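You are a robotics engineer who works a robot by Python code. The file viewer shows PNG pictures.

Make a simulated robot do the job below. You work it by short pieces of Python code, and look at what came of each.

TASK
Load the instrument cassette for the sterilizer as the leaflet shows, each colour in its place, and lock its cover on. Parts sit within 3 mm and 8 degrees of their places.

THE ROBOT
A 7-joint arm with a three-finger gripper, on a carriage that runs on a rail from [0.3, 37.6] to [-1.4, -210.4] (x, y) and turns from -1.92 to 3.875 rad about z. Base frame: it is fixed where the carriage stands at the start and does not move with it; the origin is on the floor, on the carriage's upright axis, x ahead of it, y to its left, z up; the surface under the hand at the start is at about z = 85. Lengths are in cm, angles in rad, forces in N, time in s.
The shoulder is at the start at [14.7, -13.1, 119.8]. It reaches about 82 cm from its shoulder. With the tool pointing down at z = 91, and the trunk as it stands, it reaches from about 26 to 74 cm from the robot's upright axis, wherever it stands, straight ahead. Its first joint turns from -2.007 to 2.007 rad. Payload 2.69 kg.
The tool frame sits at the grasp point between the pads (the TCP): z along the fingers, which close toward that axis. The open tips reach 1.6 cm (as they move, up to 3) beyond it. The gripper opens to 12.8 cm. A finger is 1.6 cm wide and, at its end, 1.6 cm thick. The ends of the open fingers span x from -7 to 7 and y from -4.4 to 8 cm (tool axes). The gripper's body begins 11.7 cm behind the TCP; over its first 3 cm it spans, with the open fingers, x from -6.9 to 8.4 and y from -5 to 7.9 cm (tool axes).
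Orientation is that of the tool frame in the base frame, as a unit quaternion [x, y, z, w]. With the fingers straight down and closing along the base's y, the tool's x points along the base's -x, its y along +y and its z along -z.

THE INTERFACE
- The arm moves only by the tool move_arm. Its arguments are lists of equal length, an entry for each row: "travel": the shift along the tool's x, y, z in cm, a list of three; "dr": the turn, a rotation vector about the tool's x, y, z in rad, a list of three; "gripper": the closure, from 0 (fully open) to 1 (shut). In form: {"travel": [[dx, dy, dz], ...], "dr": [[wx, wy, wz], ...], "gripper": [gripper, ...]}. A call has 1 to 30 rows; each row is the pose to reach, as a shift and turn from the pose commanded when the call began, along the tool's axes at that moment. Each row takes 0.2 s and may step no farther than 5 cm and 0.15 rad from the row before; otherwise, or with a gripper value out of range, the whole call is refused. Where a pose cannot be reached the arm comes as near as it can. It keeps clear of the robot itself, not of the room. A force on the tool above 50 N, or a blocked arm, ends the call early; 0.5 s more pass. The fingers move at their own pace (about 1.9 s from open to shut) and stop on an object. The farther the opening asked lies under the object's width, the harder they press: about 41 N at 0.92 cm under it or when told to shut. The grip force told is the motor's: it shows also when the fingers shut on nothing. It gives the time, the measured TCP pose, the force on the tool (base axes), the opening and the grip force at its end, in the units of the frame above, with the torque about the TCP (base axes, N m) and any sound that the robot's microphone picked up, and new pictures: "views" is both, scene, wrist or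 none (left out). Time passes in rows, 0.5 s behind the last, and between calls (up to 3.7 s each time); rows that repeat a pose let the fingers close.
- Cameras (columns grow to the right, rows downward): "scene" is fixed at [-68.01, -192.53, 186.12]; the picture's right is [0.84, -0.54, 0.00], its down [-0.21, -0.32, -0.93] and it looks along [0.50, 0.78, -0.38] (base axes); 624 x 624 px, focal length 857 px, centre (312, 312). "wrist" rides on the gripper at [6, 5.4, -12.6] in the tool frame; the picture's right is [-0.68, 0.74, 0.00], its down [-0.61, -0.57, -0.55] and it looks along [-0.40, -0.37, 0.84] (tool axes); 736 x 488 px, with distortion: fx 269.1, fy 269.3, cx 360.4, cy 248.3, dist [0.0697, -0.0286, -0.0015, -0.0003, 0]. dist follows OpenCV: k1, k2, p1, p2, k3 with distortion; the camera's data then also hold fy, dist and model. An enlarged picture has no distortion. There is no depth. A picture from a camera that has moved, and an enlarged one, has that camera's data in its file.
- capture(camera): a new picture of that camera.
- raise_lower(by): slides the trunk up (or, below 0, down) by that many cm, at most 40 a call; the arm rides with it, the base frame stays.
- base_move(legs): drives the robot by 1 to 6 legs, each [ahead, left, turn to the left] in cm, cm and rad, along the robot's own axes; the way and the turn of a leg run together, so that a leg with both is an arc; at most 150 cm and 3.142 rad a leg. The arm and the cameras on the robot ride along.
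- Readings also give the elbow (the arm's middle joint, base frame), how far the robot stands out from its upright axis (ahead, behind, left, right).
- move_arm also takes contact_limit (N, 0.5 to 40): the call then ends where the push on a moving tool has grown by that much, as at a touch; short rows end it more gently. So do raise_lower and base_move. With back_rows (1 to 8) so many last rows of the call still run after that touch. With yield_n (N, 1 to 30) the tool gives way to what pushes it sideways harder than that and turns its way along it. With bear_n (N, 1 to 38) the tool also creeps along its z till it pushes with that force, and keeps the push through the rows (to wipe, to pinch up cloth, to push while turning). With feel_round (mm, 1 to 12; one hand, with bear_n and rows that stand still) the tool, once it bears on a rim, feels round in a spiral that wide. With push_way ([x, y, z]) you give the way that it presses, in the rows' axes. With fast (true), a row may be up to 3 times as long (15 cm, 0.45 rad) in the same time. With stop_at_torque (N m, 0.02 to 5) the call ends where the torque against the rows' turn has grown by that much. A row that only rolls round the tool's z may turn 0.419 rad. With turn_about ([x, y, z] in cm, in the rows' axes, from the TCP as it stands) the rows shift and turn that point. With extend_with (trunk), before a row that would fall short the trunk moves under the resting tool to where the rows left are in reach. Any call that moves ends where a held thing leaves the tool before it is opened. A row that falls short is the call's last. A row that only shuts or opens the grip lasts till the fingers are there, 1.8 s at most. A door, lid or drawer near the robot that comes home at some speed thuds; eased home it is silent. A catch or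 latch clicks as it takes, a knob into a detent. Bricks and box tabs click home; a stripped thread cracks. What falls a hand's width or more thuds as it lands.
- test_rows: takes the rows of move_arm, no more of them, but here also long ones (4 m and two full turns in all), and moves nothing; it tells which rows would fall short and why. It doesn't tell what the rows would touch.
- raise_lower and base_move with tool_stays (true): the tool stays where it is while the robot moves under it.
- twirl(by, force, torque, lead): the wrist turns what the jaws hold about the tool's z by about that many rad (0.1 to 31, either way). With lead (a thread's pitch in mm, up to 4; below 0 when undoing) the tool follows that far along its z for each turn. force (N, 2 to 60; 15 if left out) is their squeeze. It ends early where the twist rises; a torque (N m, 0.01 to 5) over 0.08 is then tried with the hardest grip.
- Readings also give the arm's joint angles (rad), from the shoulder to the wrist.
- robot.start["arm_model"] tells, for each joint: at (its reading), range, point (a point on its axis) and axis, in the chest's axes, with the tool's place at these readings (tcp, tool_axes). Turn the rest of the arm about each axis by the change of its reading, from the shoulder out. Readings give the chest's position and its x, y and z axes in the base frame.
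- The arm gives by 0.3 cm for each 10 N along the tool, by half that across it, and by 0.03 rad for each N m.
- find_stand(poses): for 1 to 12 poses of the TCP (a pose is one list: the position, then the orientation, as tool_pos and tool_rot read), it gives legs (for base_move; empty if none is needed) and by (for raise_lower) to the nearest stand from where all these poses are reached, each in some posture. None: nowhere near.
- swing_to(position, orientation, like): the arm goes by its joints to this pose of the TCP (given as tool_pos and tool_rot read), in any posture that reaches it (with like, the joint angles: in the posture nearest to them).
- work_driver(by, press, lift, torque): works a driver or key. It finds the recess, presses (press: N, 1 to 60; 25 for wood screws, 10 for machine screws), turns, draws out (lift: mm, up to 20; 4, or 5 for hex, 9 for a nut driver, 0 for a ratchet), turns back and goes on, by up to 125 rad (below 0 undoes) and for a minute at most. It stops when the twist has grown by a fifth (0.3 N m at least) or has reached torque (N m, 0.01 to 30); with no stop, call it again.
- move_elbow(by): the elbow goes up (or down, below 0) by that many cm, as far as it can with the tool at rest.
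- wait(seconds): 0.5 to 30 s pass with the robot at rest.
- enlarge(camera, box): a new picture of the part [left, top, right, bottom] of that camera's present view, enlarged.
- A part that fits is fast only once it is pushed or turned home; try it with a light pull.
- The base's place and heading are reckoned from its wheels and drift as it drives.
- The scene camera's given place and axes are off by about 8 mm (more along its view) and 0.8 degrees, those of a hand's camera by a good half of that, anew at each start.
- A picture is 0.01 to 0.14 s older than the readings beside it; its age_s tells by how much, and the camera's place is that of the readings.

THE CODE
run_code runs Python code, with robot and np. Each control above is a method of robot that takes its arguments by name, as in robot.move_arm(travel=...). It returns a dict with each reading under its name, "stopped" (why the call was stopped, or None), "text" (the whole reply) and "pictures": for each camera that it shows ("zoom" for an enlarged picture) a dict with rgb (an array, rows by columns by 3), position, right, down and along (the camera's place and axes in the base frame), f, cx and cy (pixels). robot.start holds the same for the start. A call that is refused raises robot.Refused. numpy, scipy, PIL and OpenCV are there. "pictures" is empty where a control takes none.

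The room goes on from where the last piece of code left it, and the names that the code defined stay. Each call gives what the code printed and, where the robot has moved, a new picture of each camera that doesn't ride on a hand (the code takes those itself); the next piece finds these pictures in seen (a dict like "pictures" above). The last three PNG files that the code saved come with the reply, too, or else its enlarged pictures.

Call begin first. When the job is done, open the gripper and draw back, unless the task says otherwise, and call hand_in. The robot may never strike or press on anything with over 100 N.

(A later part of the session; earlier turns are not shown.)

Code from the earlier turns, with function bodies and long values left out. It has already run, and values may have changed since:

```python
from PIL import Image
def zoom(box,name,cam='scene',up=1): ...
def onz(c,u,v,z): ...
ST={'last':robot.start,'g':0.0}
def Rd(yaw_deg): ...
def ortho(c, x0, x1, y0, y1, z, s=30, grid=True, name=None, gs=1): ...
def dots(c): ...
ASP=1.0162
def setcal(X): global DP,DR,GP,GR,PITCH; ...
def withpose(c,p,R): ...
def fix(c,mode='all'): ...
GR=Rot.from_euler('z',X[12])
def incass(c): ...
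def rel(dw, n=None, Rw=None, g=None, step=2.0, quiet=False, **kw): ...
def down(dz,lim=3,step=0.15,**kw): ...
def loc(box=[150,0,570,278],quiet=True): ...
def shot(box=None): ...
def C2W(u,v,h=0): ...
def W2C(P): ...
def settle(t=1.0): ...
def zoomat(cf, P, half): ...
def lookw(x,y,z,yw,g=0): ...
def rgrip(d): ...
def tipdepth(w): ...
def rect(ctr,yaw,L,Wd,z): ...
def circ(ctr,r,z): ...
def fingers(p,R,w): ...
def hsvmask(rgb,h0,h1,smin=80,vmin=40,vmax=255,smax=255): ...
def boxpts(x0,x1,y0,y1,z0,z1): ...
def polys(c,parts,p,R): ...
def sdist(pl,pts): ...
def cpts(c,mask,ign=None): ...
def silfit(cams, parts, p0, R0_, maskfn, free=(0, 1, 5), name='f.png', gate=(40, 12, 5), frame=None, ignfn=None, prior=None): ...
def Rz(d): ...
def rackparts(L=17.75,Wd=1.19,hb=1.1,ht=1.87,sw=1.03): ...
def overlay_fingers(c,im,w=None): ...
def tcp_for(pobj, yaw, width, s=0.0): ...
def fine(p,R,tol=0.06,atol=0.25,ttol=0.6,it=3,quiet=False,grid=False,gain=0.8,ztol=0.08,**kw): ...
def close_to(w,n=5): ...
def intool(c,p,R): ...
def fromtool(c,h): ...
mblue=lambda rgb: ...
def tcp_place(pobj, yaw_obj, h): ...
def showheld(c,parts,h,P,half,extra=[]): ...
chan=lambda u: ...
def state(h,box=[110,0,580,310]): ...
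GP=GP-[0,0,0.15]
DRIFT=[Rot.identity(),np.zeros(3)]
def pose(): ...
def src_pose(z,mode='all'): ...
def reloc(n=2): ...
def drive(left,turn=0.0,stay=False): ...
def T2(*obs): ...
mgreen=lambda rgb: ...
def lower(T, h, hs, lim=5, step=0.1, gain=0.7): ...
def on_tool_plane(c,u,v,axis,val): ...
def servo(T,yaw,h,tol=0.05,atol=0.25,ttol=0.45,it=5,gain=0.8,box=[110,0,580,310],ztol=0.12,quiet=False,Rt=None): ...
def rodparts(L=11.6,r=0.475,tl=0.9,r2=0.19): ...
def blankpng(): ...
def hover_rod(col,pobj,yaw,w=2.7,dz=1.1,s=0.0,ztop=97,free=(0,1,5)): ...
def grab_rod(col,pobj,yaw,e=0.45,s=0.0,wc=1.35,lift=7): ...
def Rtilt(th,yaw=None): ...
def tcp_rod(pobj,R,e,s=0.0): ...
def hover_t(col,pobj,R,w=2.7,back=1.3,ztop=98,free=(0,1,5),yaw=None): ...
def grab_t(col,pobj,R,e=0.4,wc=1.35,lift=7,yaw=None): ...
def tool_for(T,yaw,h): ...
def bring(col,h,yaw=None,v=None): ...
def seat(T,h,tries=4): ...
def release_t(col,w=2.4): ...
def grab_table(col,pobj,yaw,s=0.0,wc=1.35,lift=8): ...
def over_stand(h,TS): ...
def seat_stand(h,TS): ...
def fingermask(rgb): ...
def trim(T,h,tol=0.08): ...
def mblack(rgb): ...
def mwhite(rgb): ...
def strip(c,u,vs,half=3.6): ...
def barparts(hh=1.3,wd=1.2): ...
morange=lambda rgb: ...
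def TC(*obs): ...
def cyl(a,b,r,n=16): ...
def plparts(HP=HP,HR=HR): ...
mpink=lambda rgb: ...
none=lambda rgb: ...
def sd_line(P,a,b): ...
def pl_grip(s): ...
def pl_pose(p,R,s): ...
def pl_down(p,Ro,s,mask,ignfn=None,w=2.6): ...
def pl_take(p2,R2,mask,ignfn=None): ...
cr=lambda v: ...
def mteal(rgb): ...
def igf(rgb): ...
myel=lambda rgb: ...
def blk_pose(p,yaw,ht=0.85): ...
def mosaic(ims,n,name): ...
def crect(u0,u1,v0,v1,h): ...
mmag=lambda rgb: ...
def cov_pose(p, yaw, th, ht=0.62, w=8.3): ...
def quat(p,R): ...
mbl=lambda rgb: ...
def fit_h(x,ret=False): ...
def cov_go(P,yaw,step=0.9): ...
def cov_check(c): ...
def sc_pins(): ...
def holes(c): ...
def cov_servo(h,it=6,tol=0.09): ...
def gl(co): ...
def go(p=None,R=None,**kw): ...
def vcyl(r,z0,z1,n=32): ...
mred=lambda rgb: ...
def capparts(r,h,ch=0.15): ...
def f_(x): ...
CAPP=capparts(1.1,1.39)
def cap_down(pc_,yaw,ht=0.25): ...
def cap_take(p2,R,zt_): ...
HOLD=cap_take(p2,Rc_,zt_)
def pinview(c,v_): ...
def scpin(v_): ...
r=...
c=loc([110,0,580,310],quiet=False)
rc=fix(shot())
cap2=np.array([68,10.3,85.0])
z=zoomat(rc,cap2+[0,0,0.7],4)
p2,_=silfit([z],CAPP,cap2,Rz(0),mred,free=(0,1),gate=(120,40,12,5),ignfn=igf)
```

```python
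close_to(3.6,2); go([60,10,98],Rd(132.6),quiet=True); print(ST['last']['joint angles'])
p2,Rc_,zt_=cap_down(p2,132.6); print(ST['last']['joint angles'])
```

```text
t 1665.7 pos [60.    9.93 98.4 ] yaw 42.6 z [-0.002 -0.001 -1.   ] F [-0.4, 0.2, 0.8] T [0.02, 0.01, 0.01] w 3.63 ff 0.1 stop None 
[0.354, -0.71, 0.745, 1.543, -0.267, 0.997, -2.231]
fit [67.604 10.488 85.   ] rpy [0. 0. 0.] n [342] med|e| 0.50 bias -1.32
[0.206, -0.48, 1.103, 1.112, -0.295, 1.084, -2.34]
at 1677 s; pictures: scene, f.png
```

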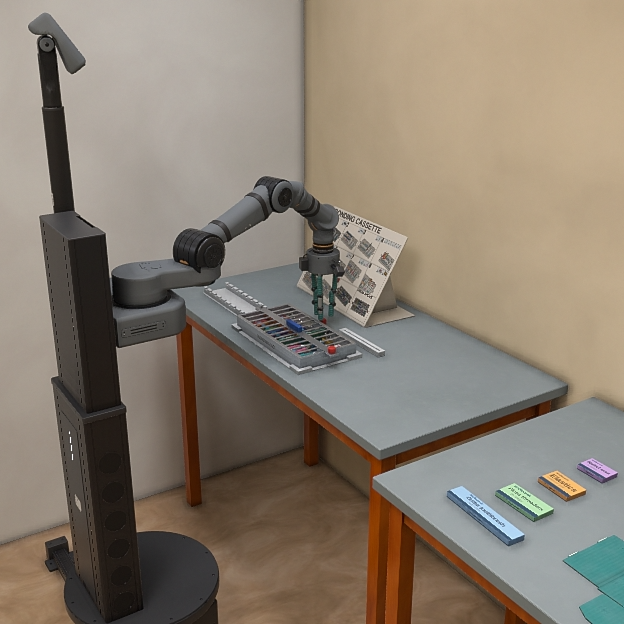

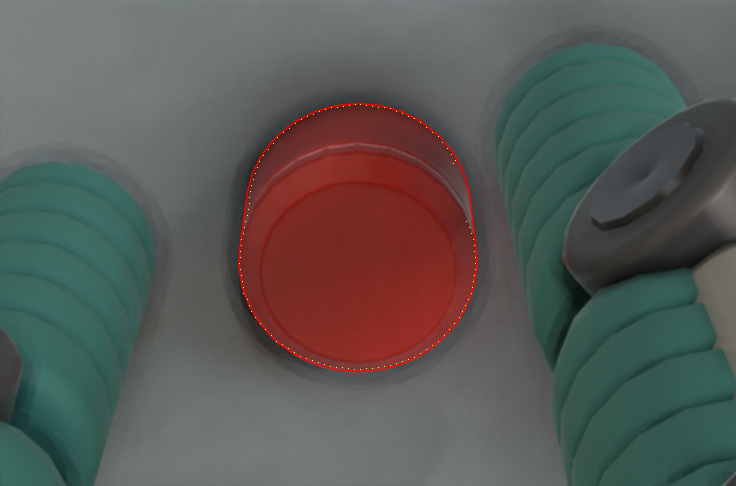

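```python
HOLD=cap_take(p2,Rc_,zt_)
if HOLD is not None:
    p,R=pose(); go([p[0],p[1],97],R,step=1.2,quiet=True)
    T=C2W(0,19.6,4.0)
    pt,Rt_=tool_for(T,0,HOLD); print(pt)
    go(pt+[0,0,4.2],Rt_,step=1.5); settle(1.0)
    for b in ([200,0,520,210],[110,0,580,310]):
        c=loc(b,quiet=False); po,Ro=fromtool(c,HOLD); print(W2C(po),Ro.as_euler('xyz',degrees=True),c['n'])
    mosaic([c['rgb'],pinview(c,19.6)],2,'a.png'); print(ST['last']['joint angles'])
```

```text
t 1679.6 pos [67.71 10.49 88.2 ] yaw 132.7 z [ 0.002 -0.001 -1.   ] F [0.5, -0.3, -0.5] T [-0.01, 0.05, 0.01] w 3.63 ff 0.2 stop None 
  fine 0 err [ 0.01   0.142 -0.072] [0.017 0.075 0.015] 
  fine 1 err [ 0.021  0.026 -0.061] [0.044 0.075 0.04 ] 
t 1683.4 pos [67.74 10.45 88.3 ] yaw 132.7 z [ 0.002 -0.001 -1.   ] F [0.3, 0.6, 0.8] T [-0.02, 0.0, 0.02] w 2.35 ff 0.2 stop None 
t 1684.8 pos [67.74 10.45 88.3 ] yaw 132.7 z [ 0.002 -0.001 -1.   ] F [-0.1, 0.6, 0.7] T [0.03, 0.0, -0.02] w 2.16 ff 38.6 stop None 
fit [67.607 10.434 85.   ] rpy [0. 0. 0.] n [216] med|e| 0.57 bias -1.02
in tool [ 0.04  -0.01   3.281] [   0.049    0.055 -132.56 ]
t 1687.3 pos [67.71 10.59 89.86] yaw 132.6 z [ 0.002 -0.001 -1.   ] F [0.2, 0.2, -0.1] T [-0.04, 0.01, 0.01] w 2.16 ff 39.0 stop None 
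[52.959 22.869 92.584]
t 1692.9 pos [52.78 22.85 97.02] yaw 132.6 z [-0.005  0.002 -1.   ] F [0.0, -0.2, -0.5] T [-0.01, 0.01, 0.0] w 2.16 ff 38.5 stop None 
loc n 20 corr [ 0.083 -0.041  0.014] [-0.016 -0.019  0.026]
[-0.109 19.541  8.433] [ 0.112  0.287 -0.037] 20
loc n 16 corr [ 0.078 -0.041  0.012] [-0.017 -0.042 -0.002]
[-0.113 19.542  8.432] [ 0.111  0.264 -0.064] 16
[0.258, -0.942, 0.728, 1.621, -0.239, 0.927, -1.885]
at 1694 s; pictures: scene, m.png, s.png, a.png
```

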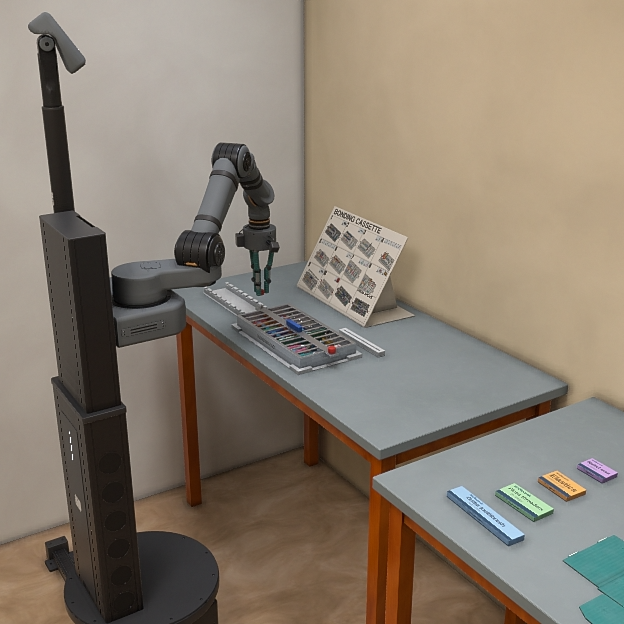

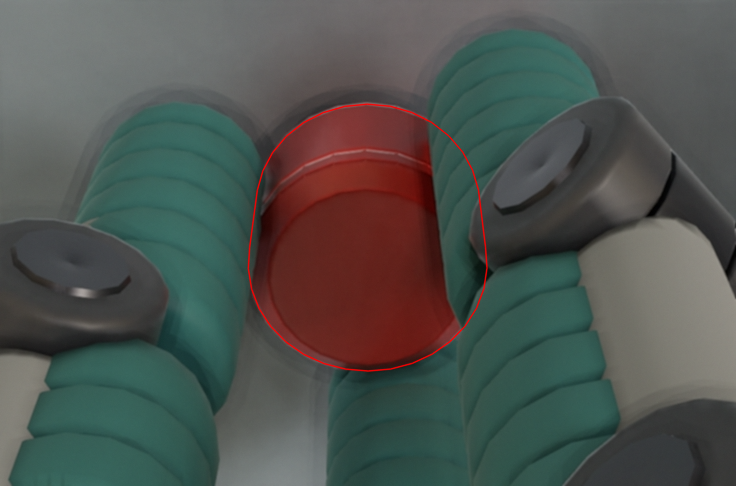

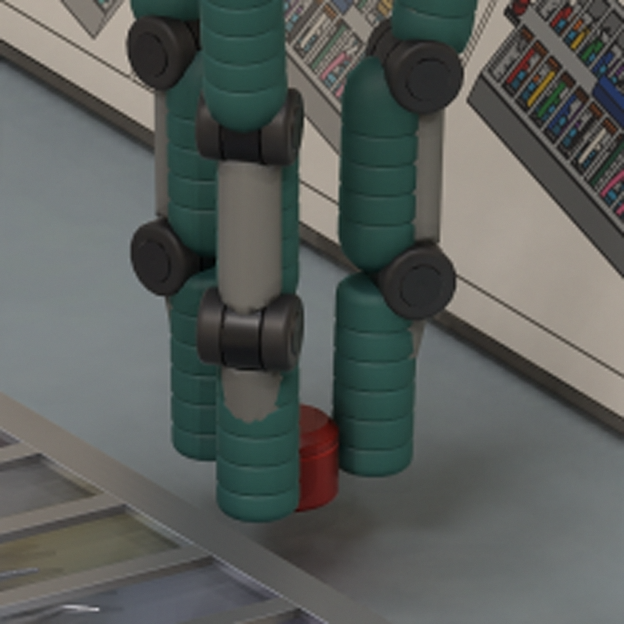

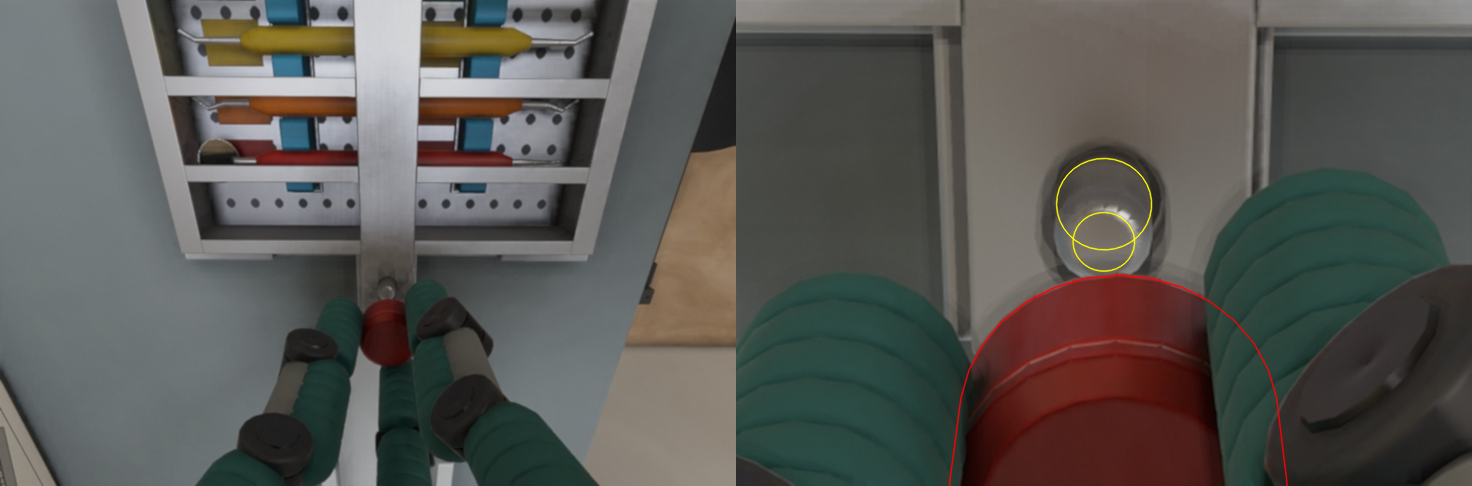

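```python
DRIFT[1]=DRIFT[1]+np.array([0.08,-0.04,0])
c,r=lower(T,HOLD,[1.4],lim=3,step=0.25)
c=servo(T+[0,0,1.15],0,HOLD,tol=0.045,it=6,atol=1.0,box=[190,0,530,225])
c,r=lower(T,HOLD,[0.6,0.3,-0.2],lim=4,step=0.04)
scpin(19.6); Image.fromarray(pinview(c,19.6)).save('m.png')
```

```text
t 1696.9 pos [53.04 22.96 93.8 ] yaw 132.6 z [-0.008  0.001 -1.   ] F [0.2, -0.4, -0.1] T [0.0, 0.02, 0.0] w 2.16 ff 39.2 stop None 
Traceback (most recent call last):
  File "code49", line 7, in lower
    r=rel(d,n=int(min(30,max(2,np.ceil(abs(d[2])/step)))),contact_limit=lim); c=state(h)
                                                                                ~~~~~^^^
  File "code37", line 3, in state
    settle(0.8); c=loc(box); p,Ro=fromtool(c,h); print('  held at',W2C(p),'rpy',Ro.as_euler('xyz',degrees=True)-[0,0,CYAW],'F',ST['last'].get('mean force'),'T',ST['last']['ft_torque'],'n',c['n']); return c
                   ~~~^^^^^
  File "code24", line 7, in loc
    z=shot(box); cf=fix(z); I,D=match(cf)
                                ~~~~~^^^^
  File "code19", line 23, in match
    H,_=cv2.findHomography(ij[ok],I[ok],cv2.RANSAC,0.05); cur=cv2.perspectiveTransform(ij[None],H)[0]
                                                              ~~~~~~~~~~~~~~~~~~~~~~~~^^^^^^^^^^^^
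cv2.error: OpenCV(4.12.0) /io/opencv/modules/core/src/matmul.dispatch.cpp:550: error: (-215:Assertion failed) scn + 1 == m.cols in function 'perspectiveTransform'
at 1698 s; pictures: scene, 2240_zoom.png, 2243_zoom.png
```

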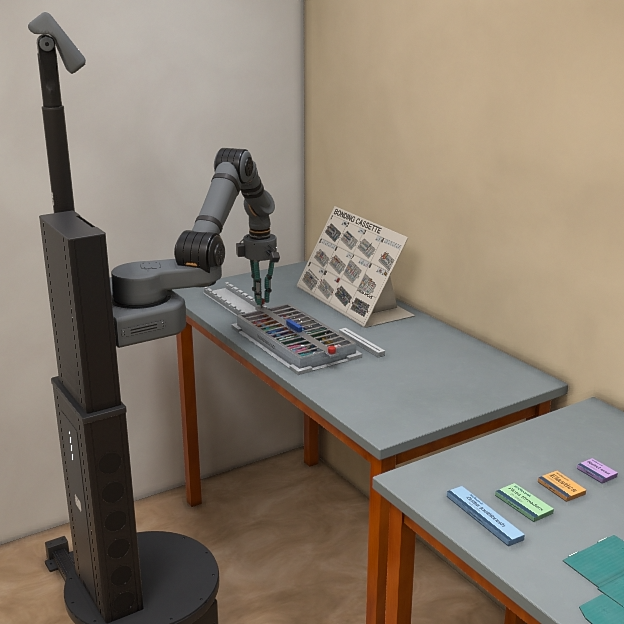

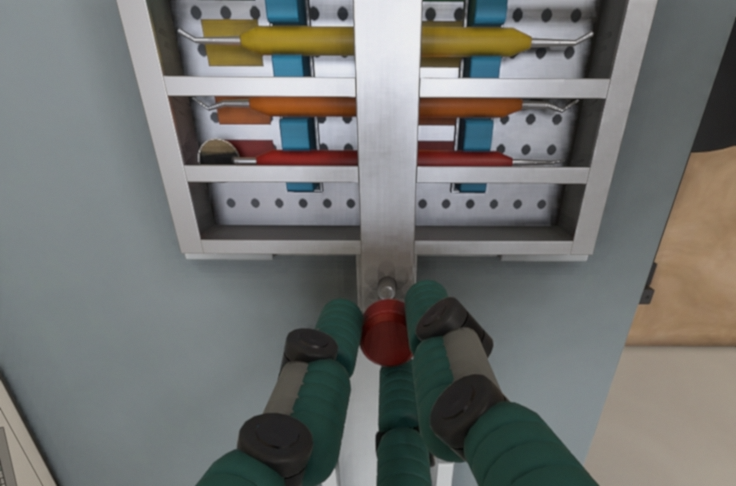

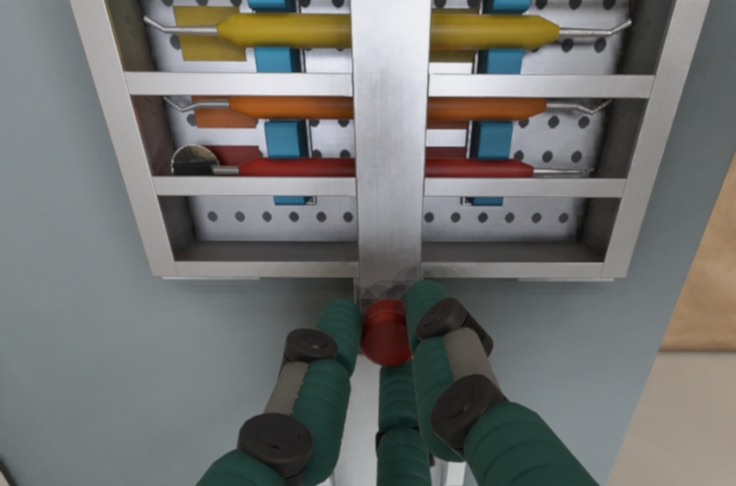

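```python
po,Ro=fromtool(fix(shot()),HOLD); print(W2C(po))
```

```text
[ 0.059 19.567  5.273]
at 1698 s; pictures: none, as the robot has not moved
```

```python
loc_full=loc
def loc(box=[110,0,580,310],quiet=True):
    cf=fix(shot([190,0,530,225])); D=dots(cf); cf['n']=0
    if len(D)<5: return cf
    W=np.array([onz(cf,*(d+.5),GP[2]) for d in D]); ij=GR.inv().apply(W-GP)[:,:2]/[PITCH,PITCH*ASP]
    e=(np.round(ij)-ij)*[PITCH,PITCH*ASP]; ok=np.linalg.norm(e,axis=1)<0.25
    if ok.sum()<5: return cf
    m=np.median(e[ok],0); c2=withpose(cf,cf['p']+GR.apply([m[0],m[1],0]),cf['R']); c2['n']=int(ok.sum()); print('   corr',m,ok.sum())
    return c2
c=servo(T+[0,0,1.15],0,HOLD,tol=0.045,it=6,atol=1.0)
c,r=lower(T,HOLD,[0.6,0.3,-0.2],lim=4,step=0.04)
scpin(19.6); Image.fromarray(pinview(c,19.6)).save('m.png')
```

```text
corr [-0.094 -0.002] 17
  servo 0 err [ 0.035  0.036 -0.123] [-0.136 -0.32  -0.005] 17
   corr [-0.095 -0.002] 19
  servo 1 err [ 0.036  0.035 -0.123] [-0.136 -0.32  -0.005] 19
   corr [-0.038  0.008] 17
  servo 2 err [-0.055 -0.063 -0.058] [-0.149 -0.291  0.069] 17
   corr [-0.064 -0.015] 18
  servo 3 err [-0.067 -0.046  0.065] [-0.143 -0.282  0.072] 18
   corr [-0.006  0.001] 18
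  servo 4 err [-0.015  0.043 -0.059] [-0.132 -0.305 -0.01 ] 18
   corr [-0.006  0.001] 18
t 1708.2 pos [52.91 22.83 93.06] yaw 132.6 z [-0.005  0.002 -1.   ] F [0.1, -0.1, -0.1] T [-0.02, -0.01, 0.0] w 2.16 ff 38.5 stop None 
   corr [-0.019  0.013] 18
  held at [-0.049 19.584  4.506] rpy [0.136 0.261 0.458] F [0.39, 0.38, 0.04] T [0.0, 0.01, -0.01] n 18
t 1710.4 pos [52.85 22.84 92.81] yaw 132.6 z [-0.005  0.002 -1.   ] F [-0.4, 0.5, 0.5] T [0.01, 0.03, 0.02] w 2.16 ff 39.3 stop None 
   corr [0.008 0.085] 18
  held at [-0.054 19.601  4.24 ] rpy [0.134 0.337 0.395] F [0.29, 0.0, -0.01] T [0.03, 0.01, 0.01] n 18
t 1713.6 pos [53.01 22.8  92.53] yaw 132.6 z [-0.005  0.004 -1.   ] F [-0.5, 1.3, 2.9] T [0.03, -0.03, 0.03] w 2.16 ff 39.4 stop None 
   corr [-0.075 -0.007] 17
  held at [-0.007 19.552  3.94 ] rpy [0.236 0.227 0.416] F [0.2, 0.06, 2.05] T [0.02, -0.01, 0.01] n 17
at 1714 s; pictures: scene, s.png, m.png
```

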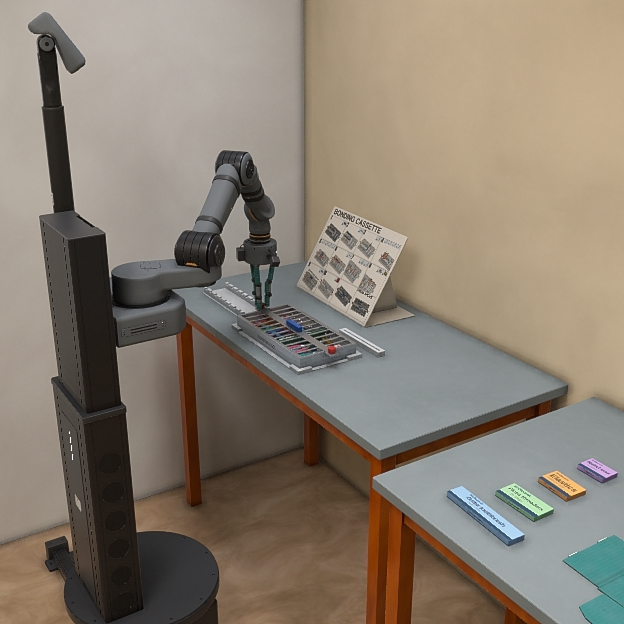

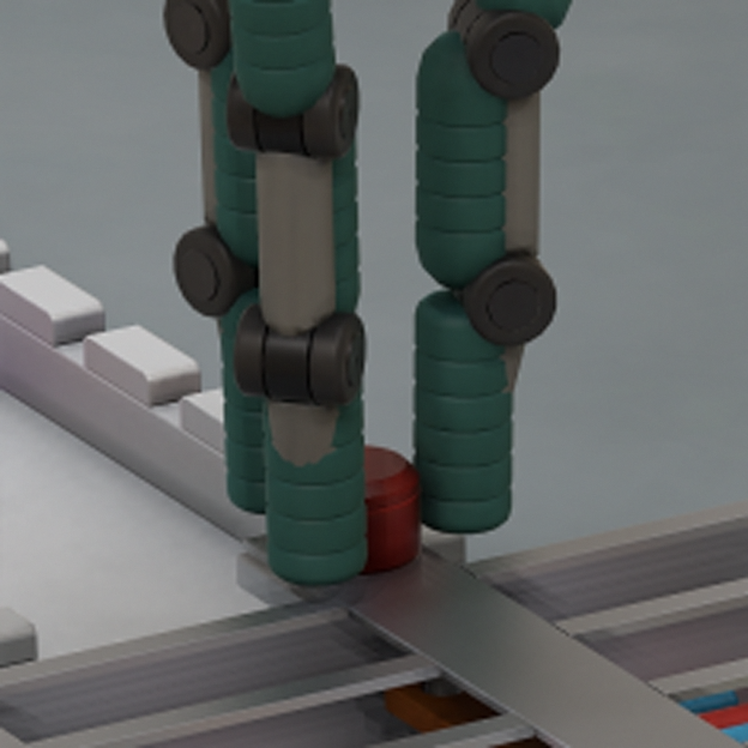

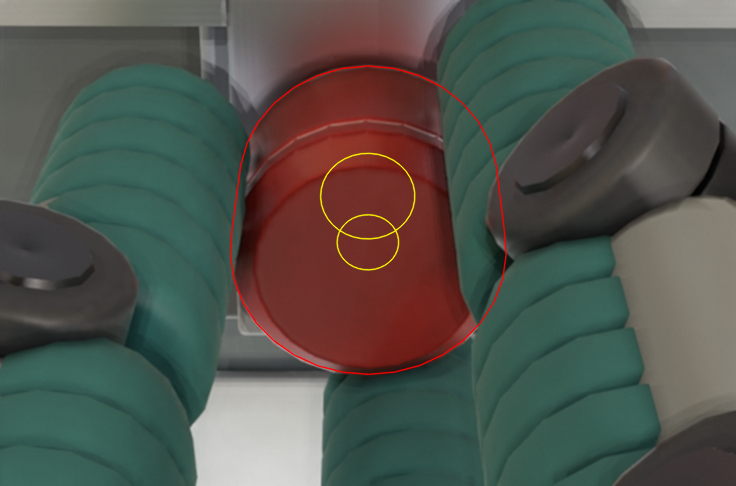

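```python
r=down(0.7,lim=11,step=0.04); c=state(HOLD)
```

```text
t 1717.7 pos [53.01 22.84 92.54] yaw 132.6 z [-0.001  0.007 -1.   ] F [-2.0, 1.4, 3.9] T [0.18, -0.01, -0.03] w 2.16 ff 39.3 stop stopped in row 14: the force on the tool changed by as much as was asked; the commanded pose now lies on the row's line, as far along as the tool got SOUND ['heard: snap']
   corr [-0.051  0.071] 18
  held at [-0.009 19.6    3.954] rpy [0.447 0.228 0.404] F [-2.22, 0.71, 2.42] T [0.17, 0.02, -0.03] n 18
at 1719 s; pictures: scene, 2275_zoom.png
```

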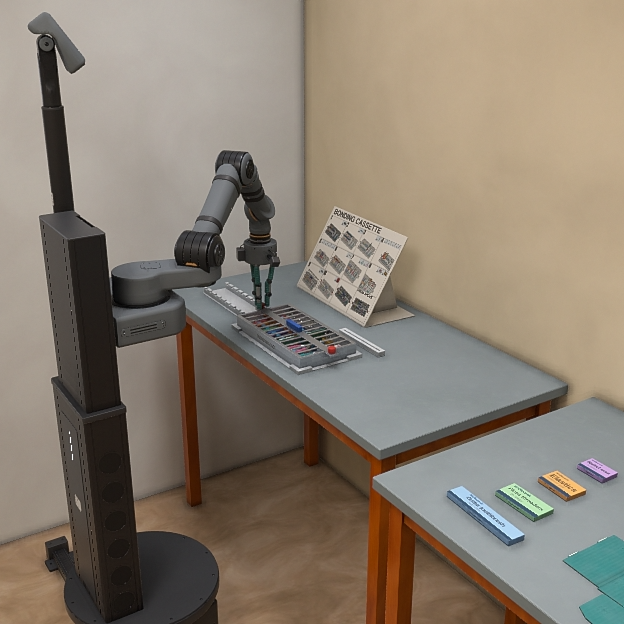

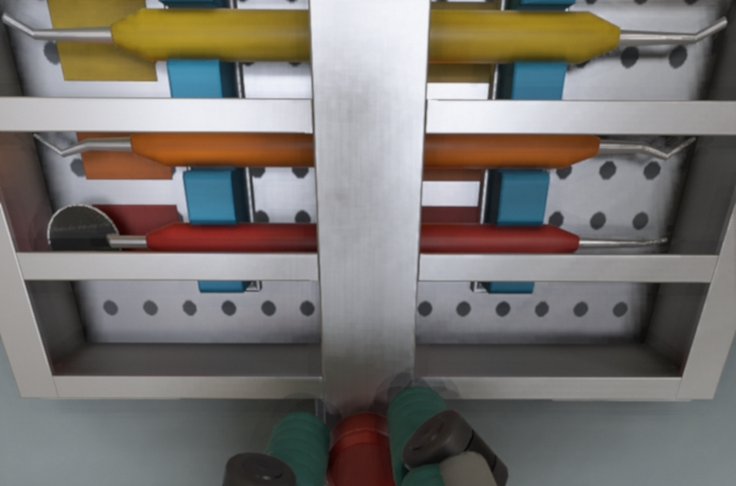

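```python
r=rel([0,0,0.28],n=14,contact_limit=5); c=state(HOLD)
close_to(3.4,2); settle(0.5)
r=rel([0,0,2.0],step=0.25,contact_limit=3)
if not r['stopped']:
    r=rel([0,0,6],step=1,contact_limit=5)
    scpin(19.6)
    loc=loc_full
    fa=lookw(47,3,108,42.6)
    ortho(incass(fa),-12,12,-23,23,2.0,s=30,name='o.png')
    zl=zoomat(fa,[78.5,5.5,89.5],7); Image.fromarray(zl['rgb'][::-1,::-1]).save('a.png')
```

```text
t 1720.5 pos [53.02 22.83 92.54] yaw 132.6 z [-0.005  0.009 -1.   ] F [-1.3, -0.6, -0.1] T [0.09, 0.03, -0.02] w 2.16 ff 39.1 stop stopped in row 7: the force on the tool changed by as much as was asked; the commanded pose now lies on the row's line, as far along as the tool got 
   corr [-0.07   0.095] 18
  held at [-0.    19.595  3.985] rpy [0.258 0.226 0.355] F [-0.34, -0.19, -0.36] T [0.24, 0.01, 0.01] n 18
t 1722.0 pos [53.02 22.84 92.54] yaw 132.6 z [-0.003  0.003 -1.   ] F [0.5, 0.1, 0.2] T [-0.01, 0.01, 0.03] w 3.41 ff 0.3 stop None 
t 1724.7 pos [52.97 22.71 94.4 ] yaw 132.6 z [-0.003  0.003 -1.   ] F [0.3, 0.7, 1.1] T [0.03, -0.01, 0.05] w 3.41 ff 0.1 stop None 
t 1727.5 pos [ 53.07  22.95 100.43] yaw 132.6 z [-0.003  0.003 -1.   ] F [0.5, 0.1, 0.5] T [0.0, -0.02, -0.02] w 3.41 ff 0.1 stop None
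at 1732 s; pictures: scene, s.png, o.png, a.png
```

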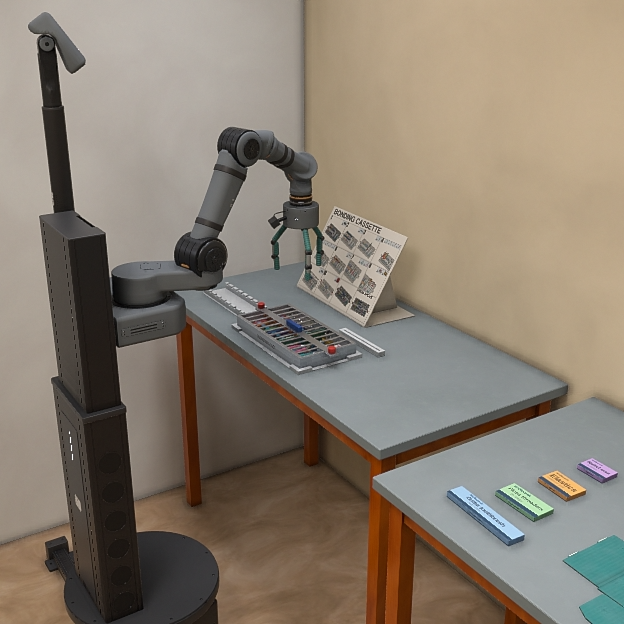

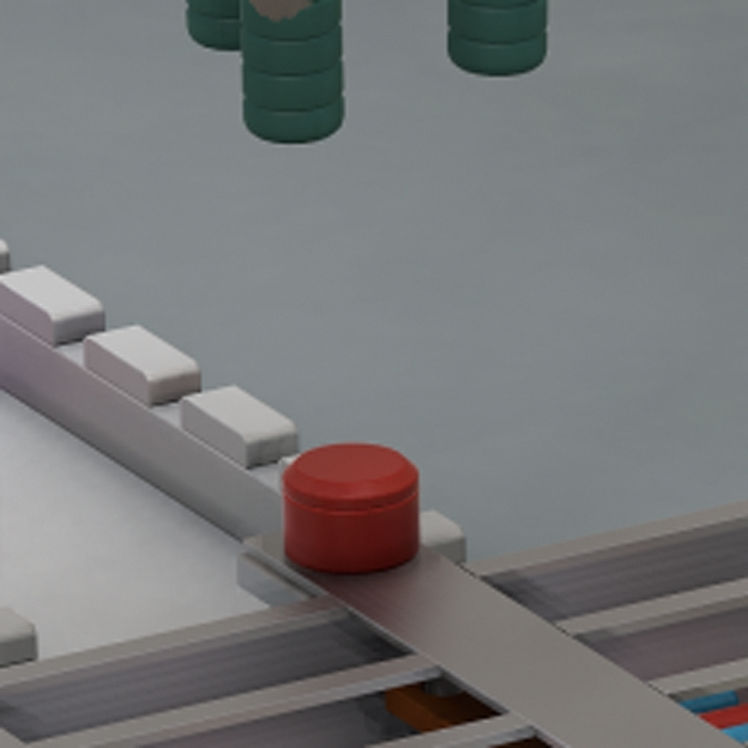

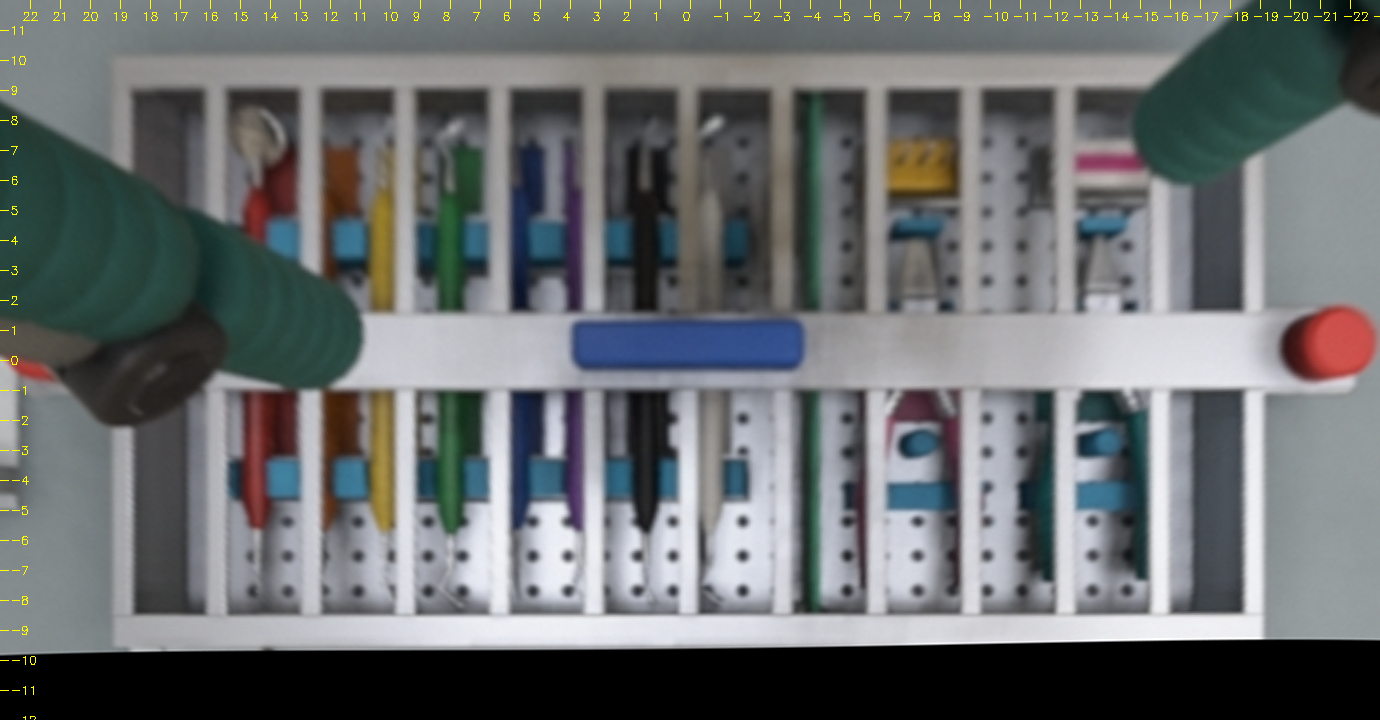

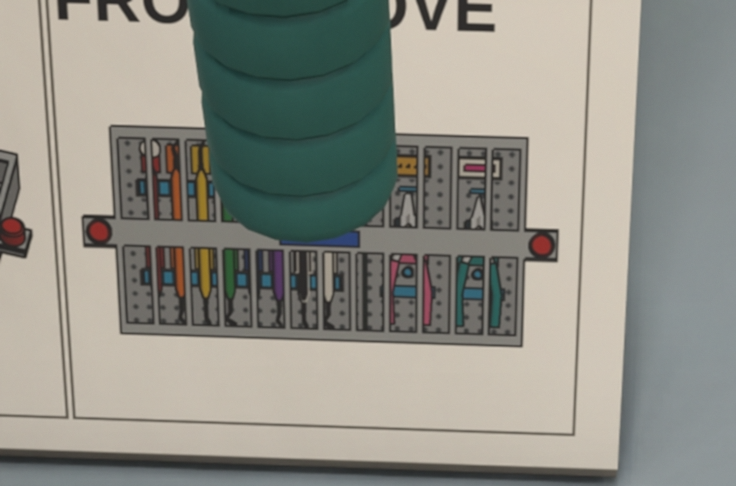

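```python
go([48,8,113],Rd(42.6),g=0); settle(1)
zoom([190,230,430,420],'s.png',up=1.8); print(ST['last']['gripper_width'])
```

```text
t 1733.0 pos [ 47.79   7.87 112.92] yaw 42.8 z [ 0.002 -0.006 -1.   ] F [0.0, -0.2, 0.7] T [-0.02, 0.02, -0.01] w 12.76 ff 0.1 stop None 
12.76
at 1734 s; pictures: scene, s.png
```

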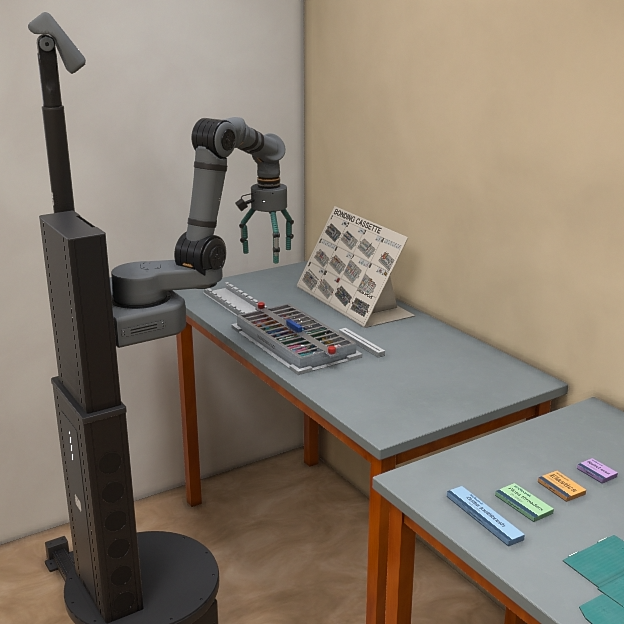

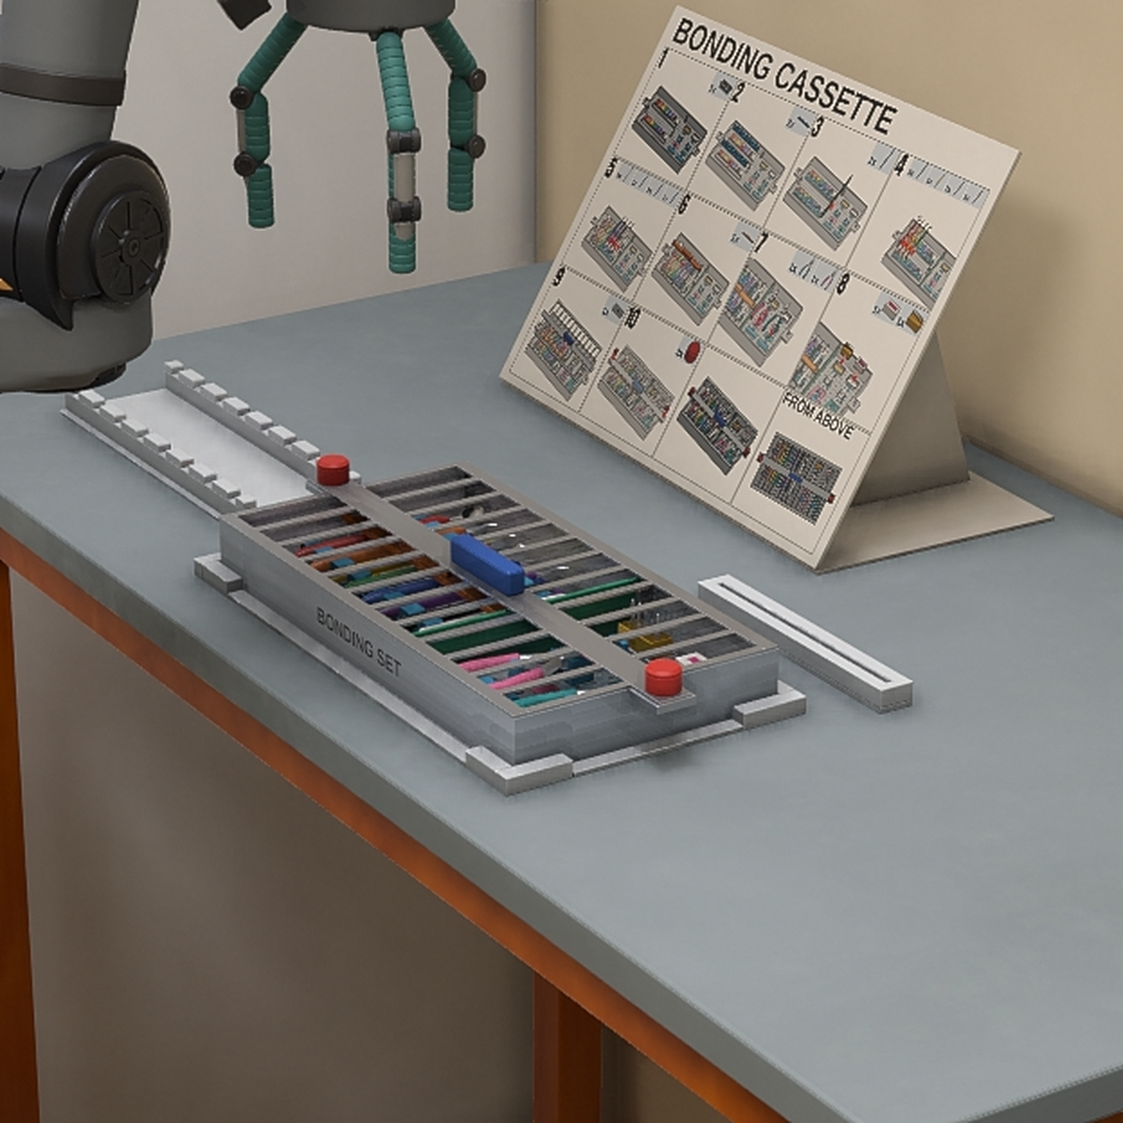

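Request:
hand_in()

```text
Handed in.
```

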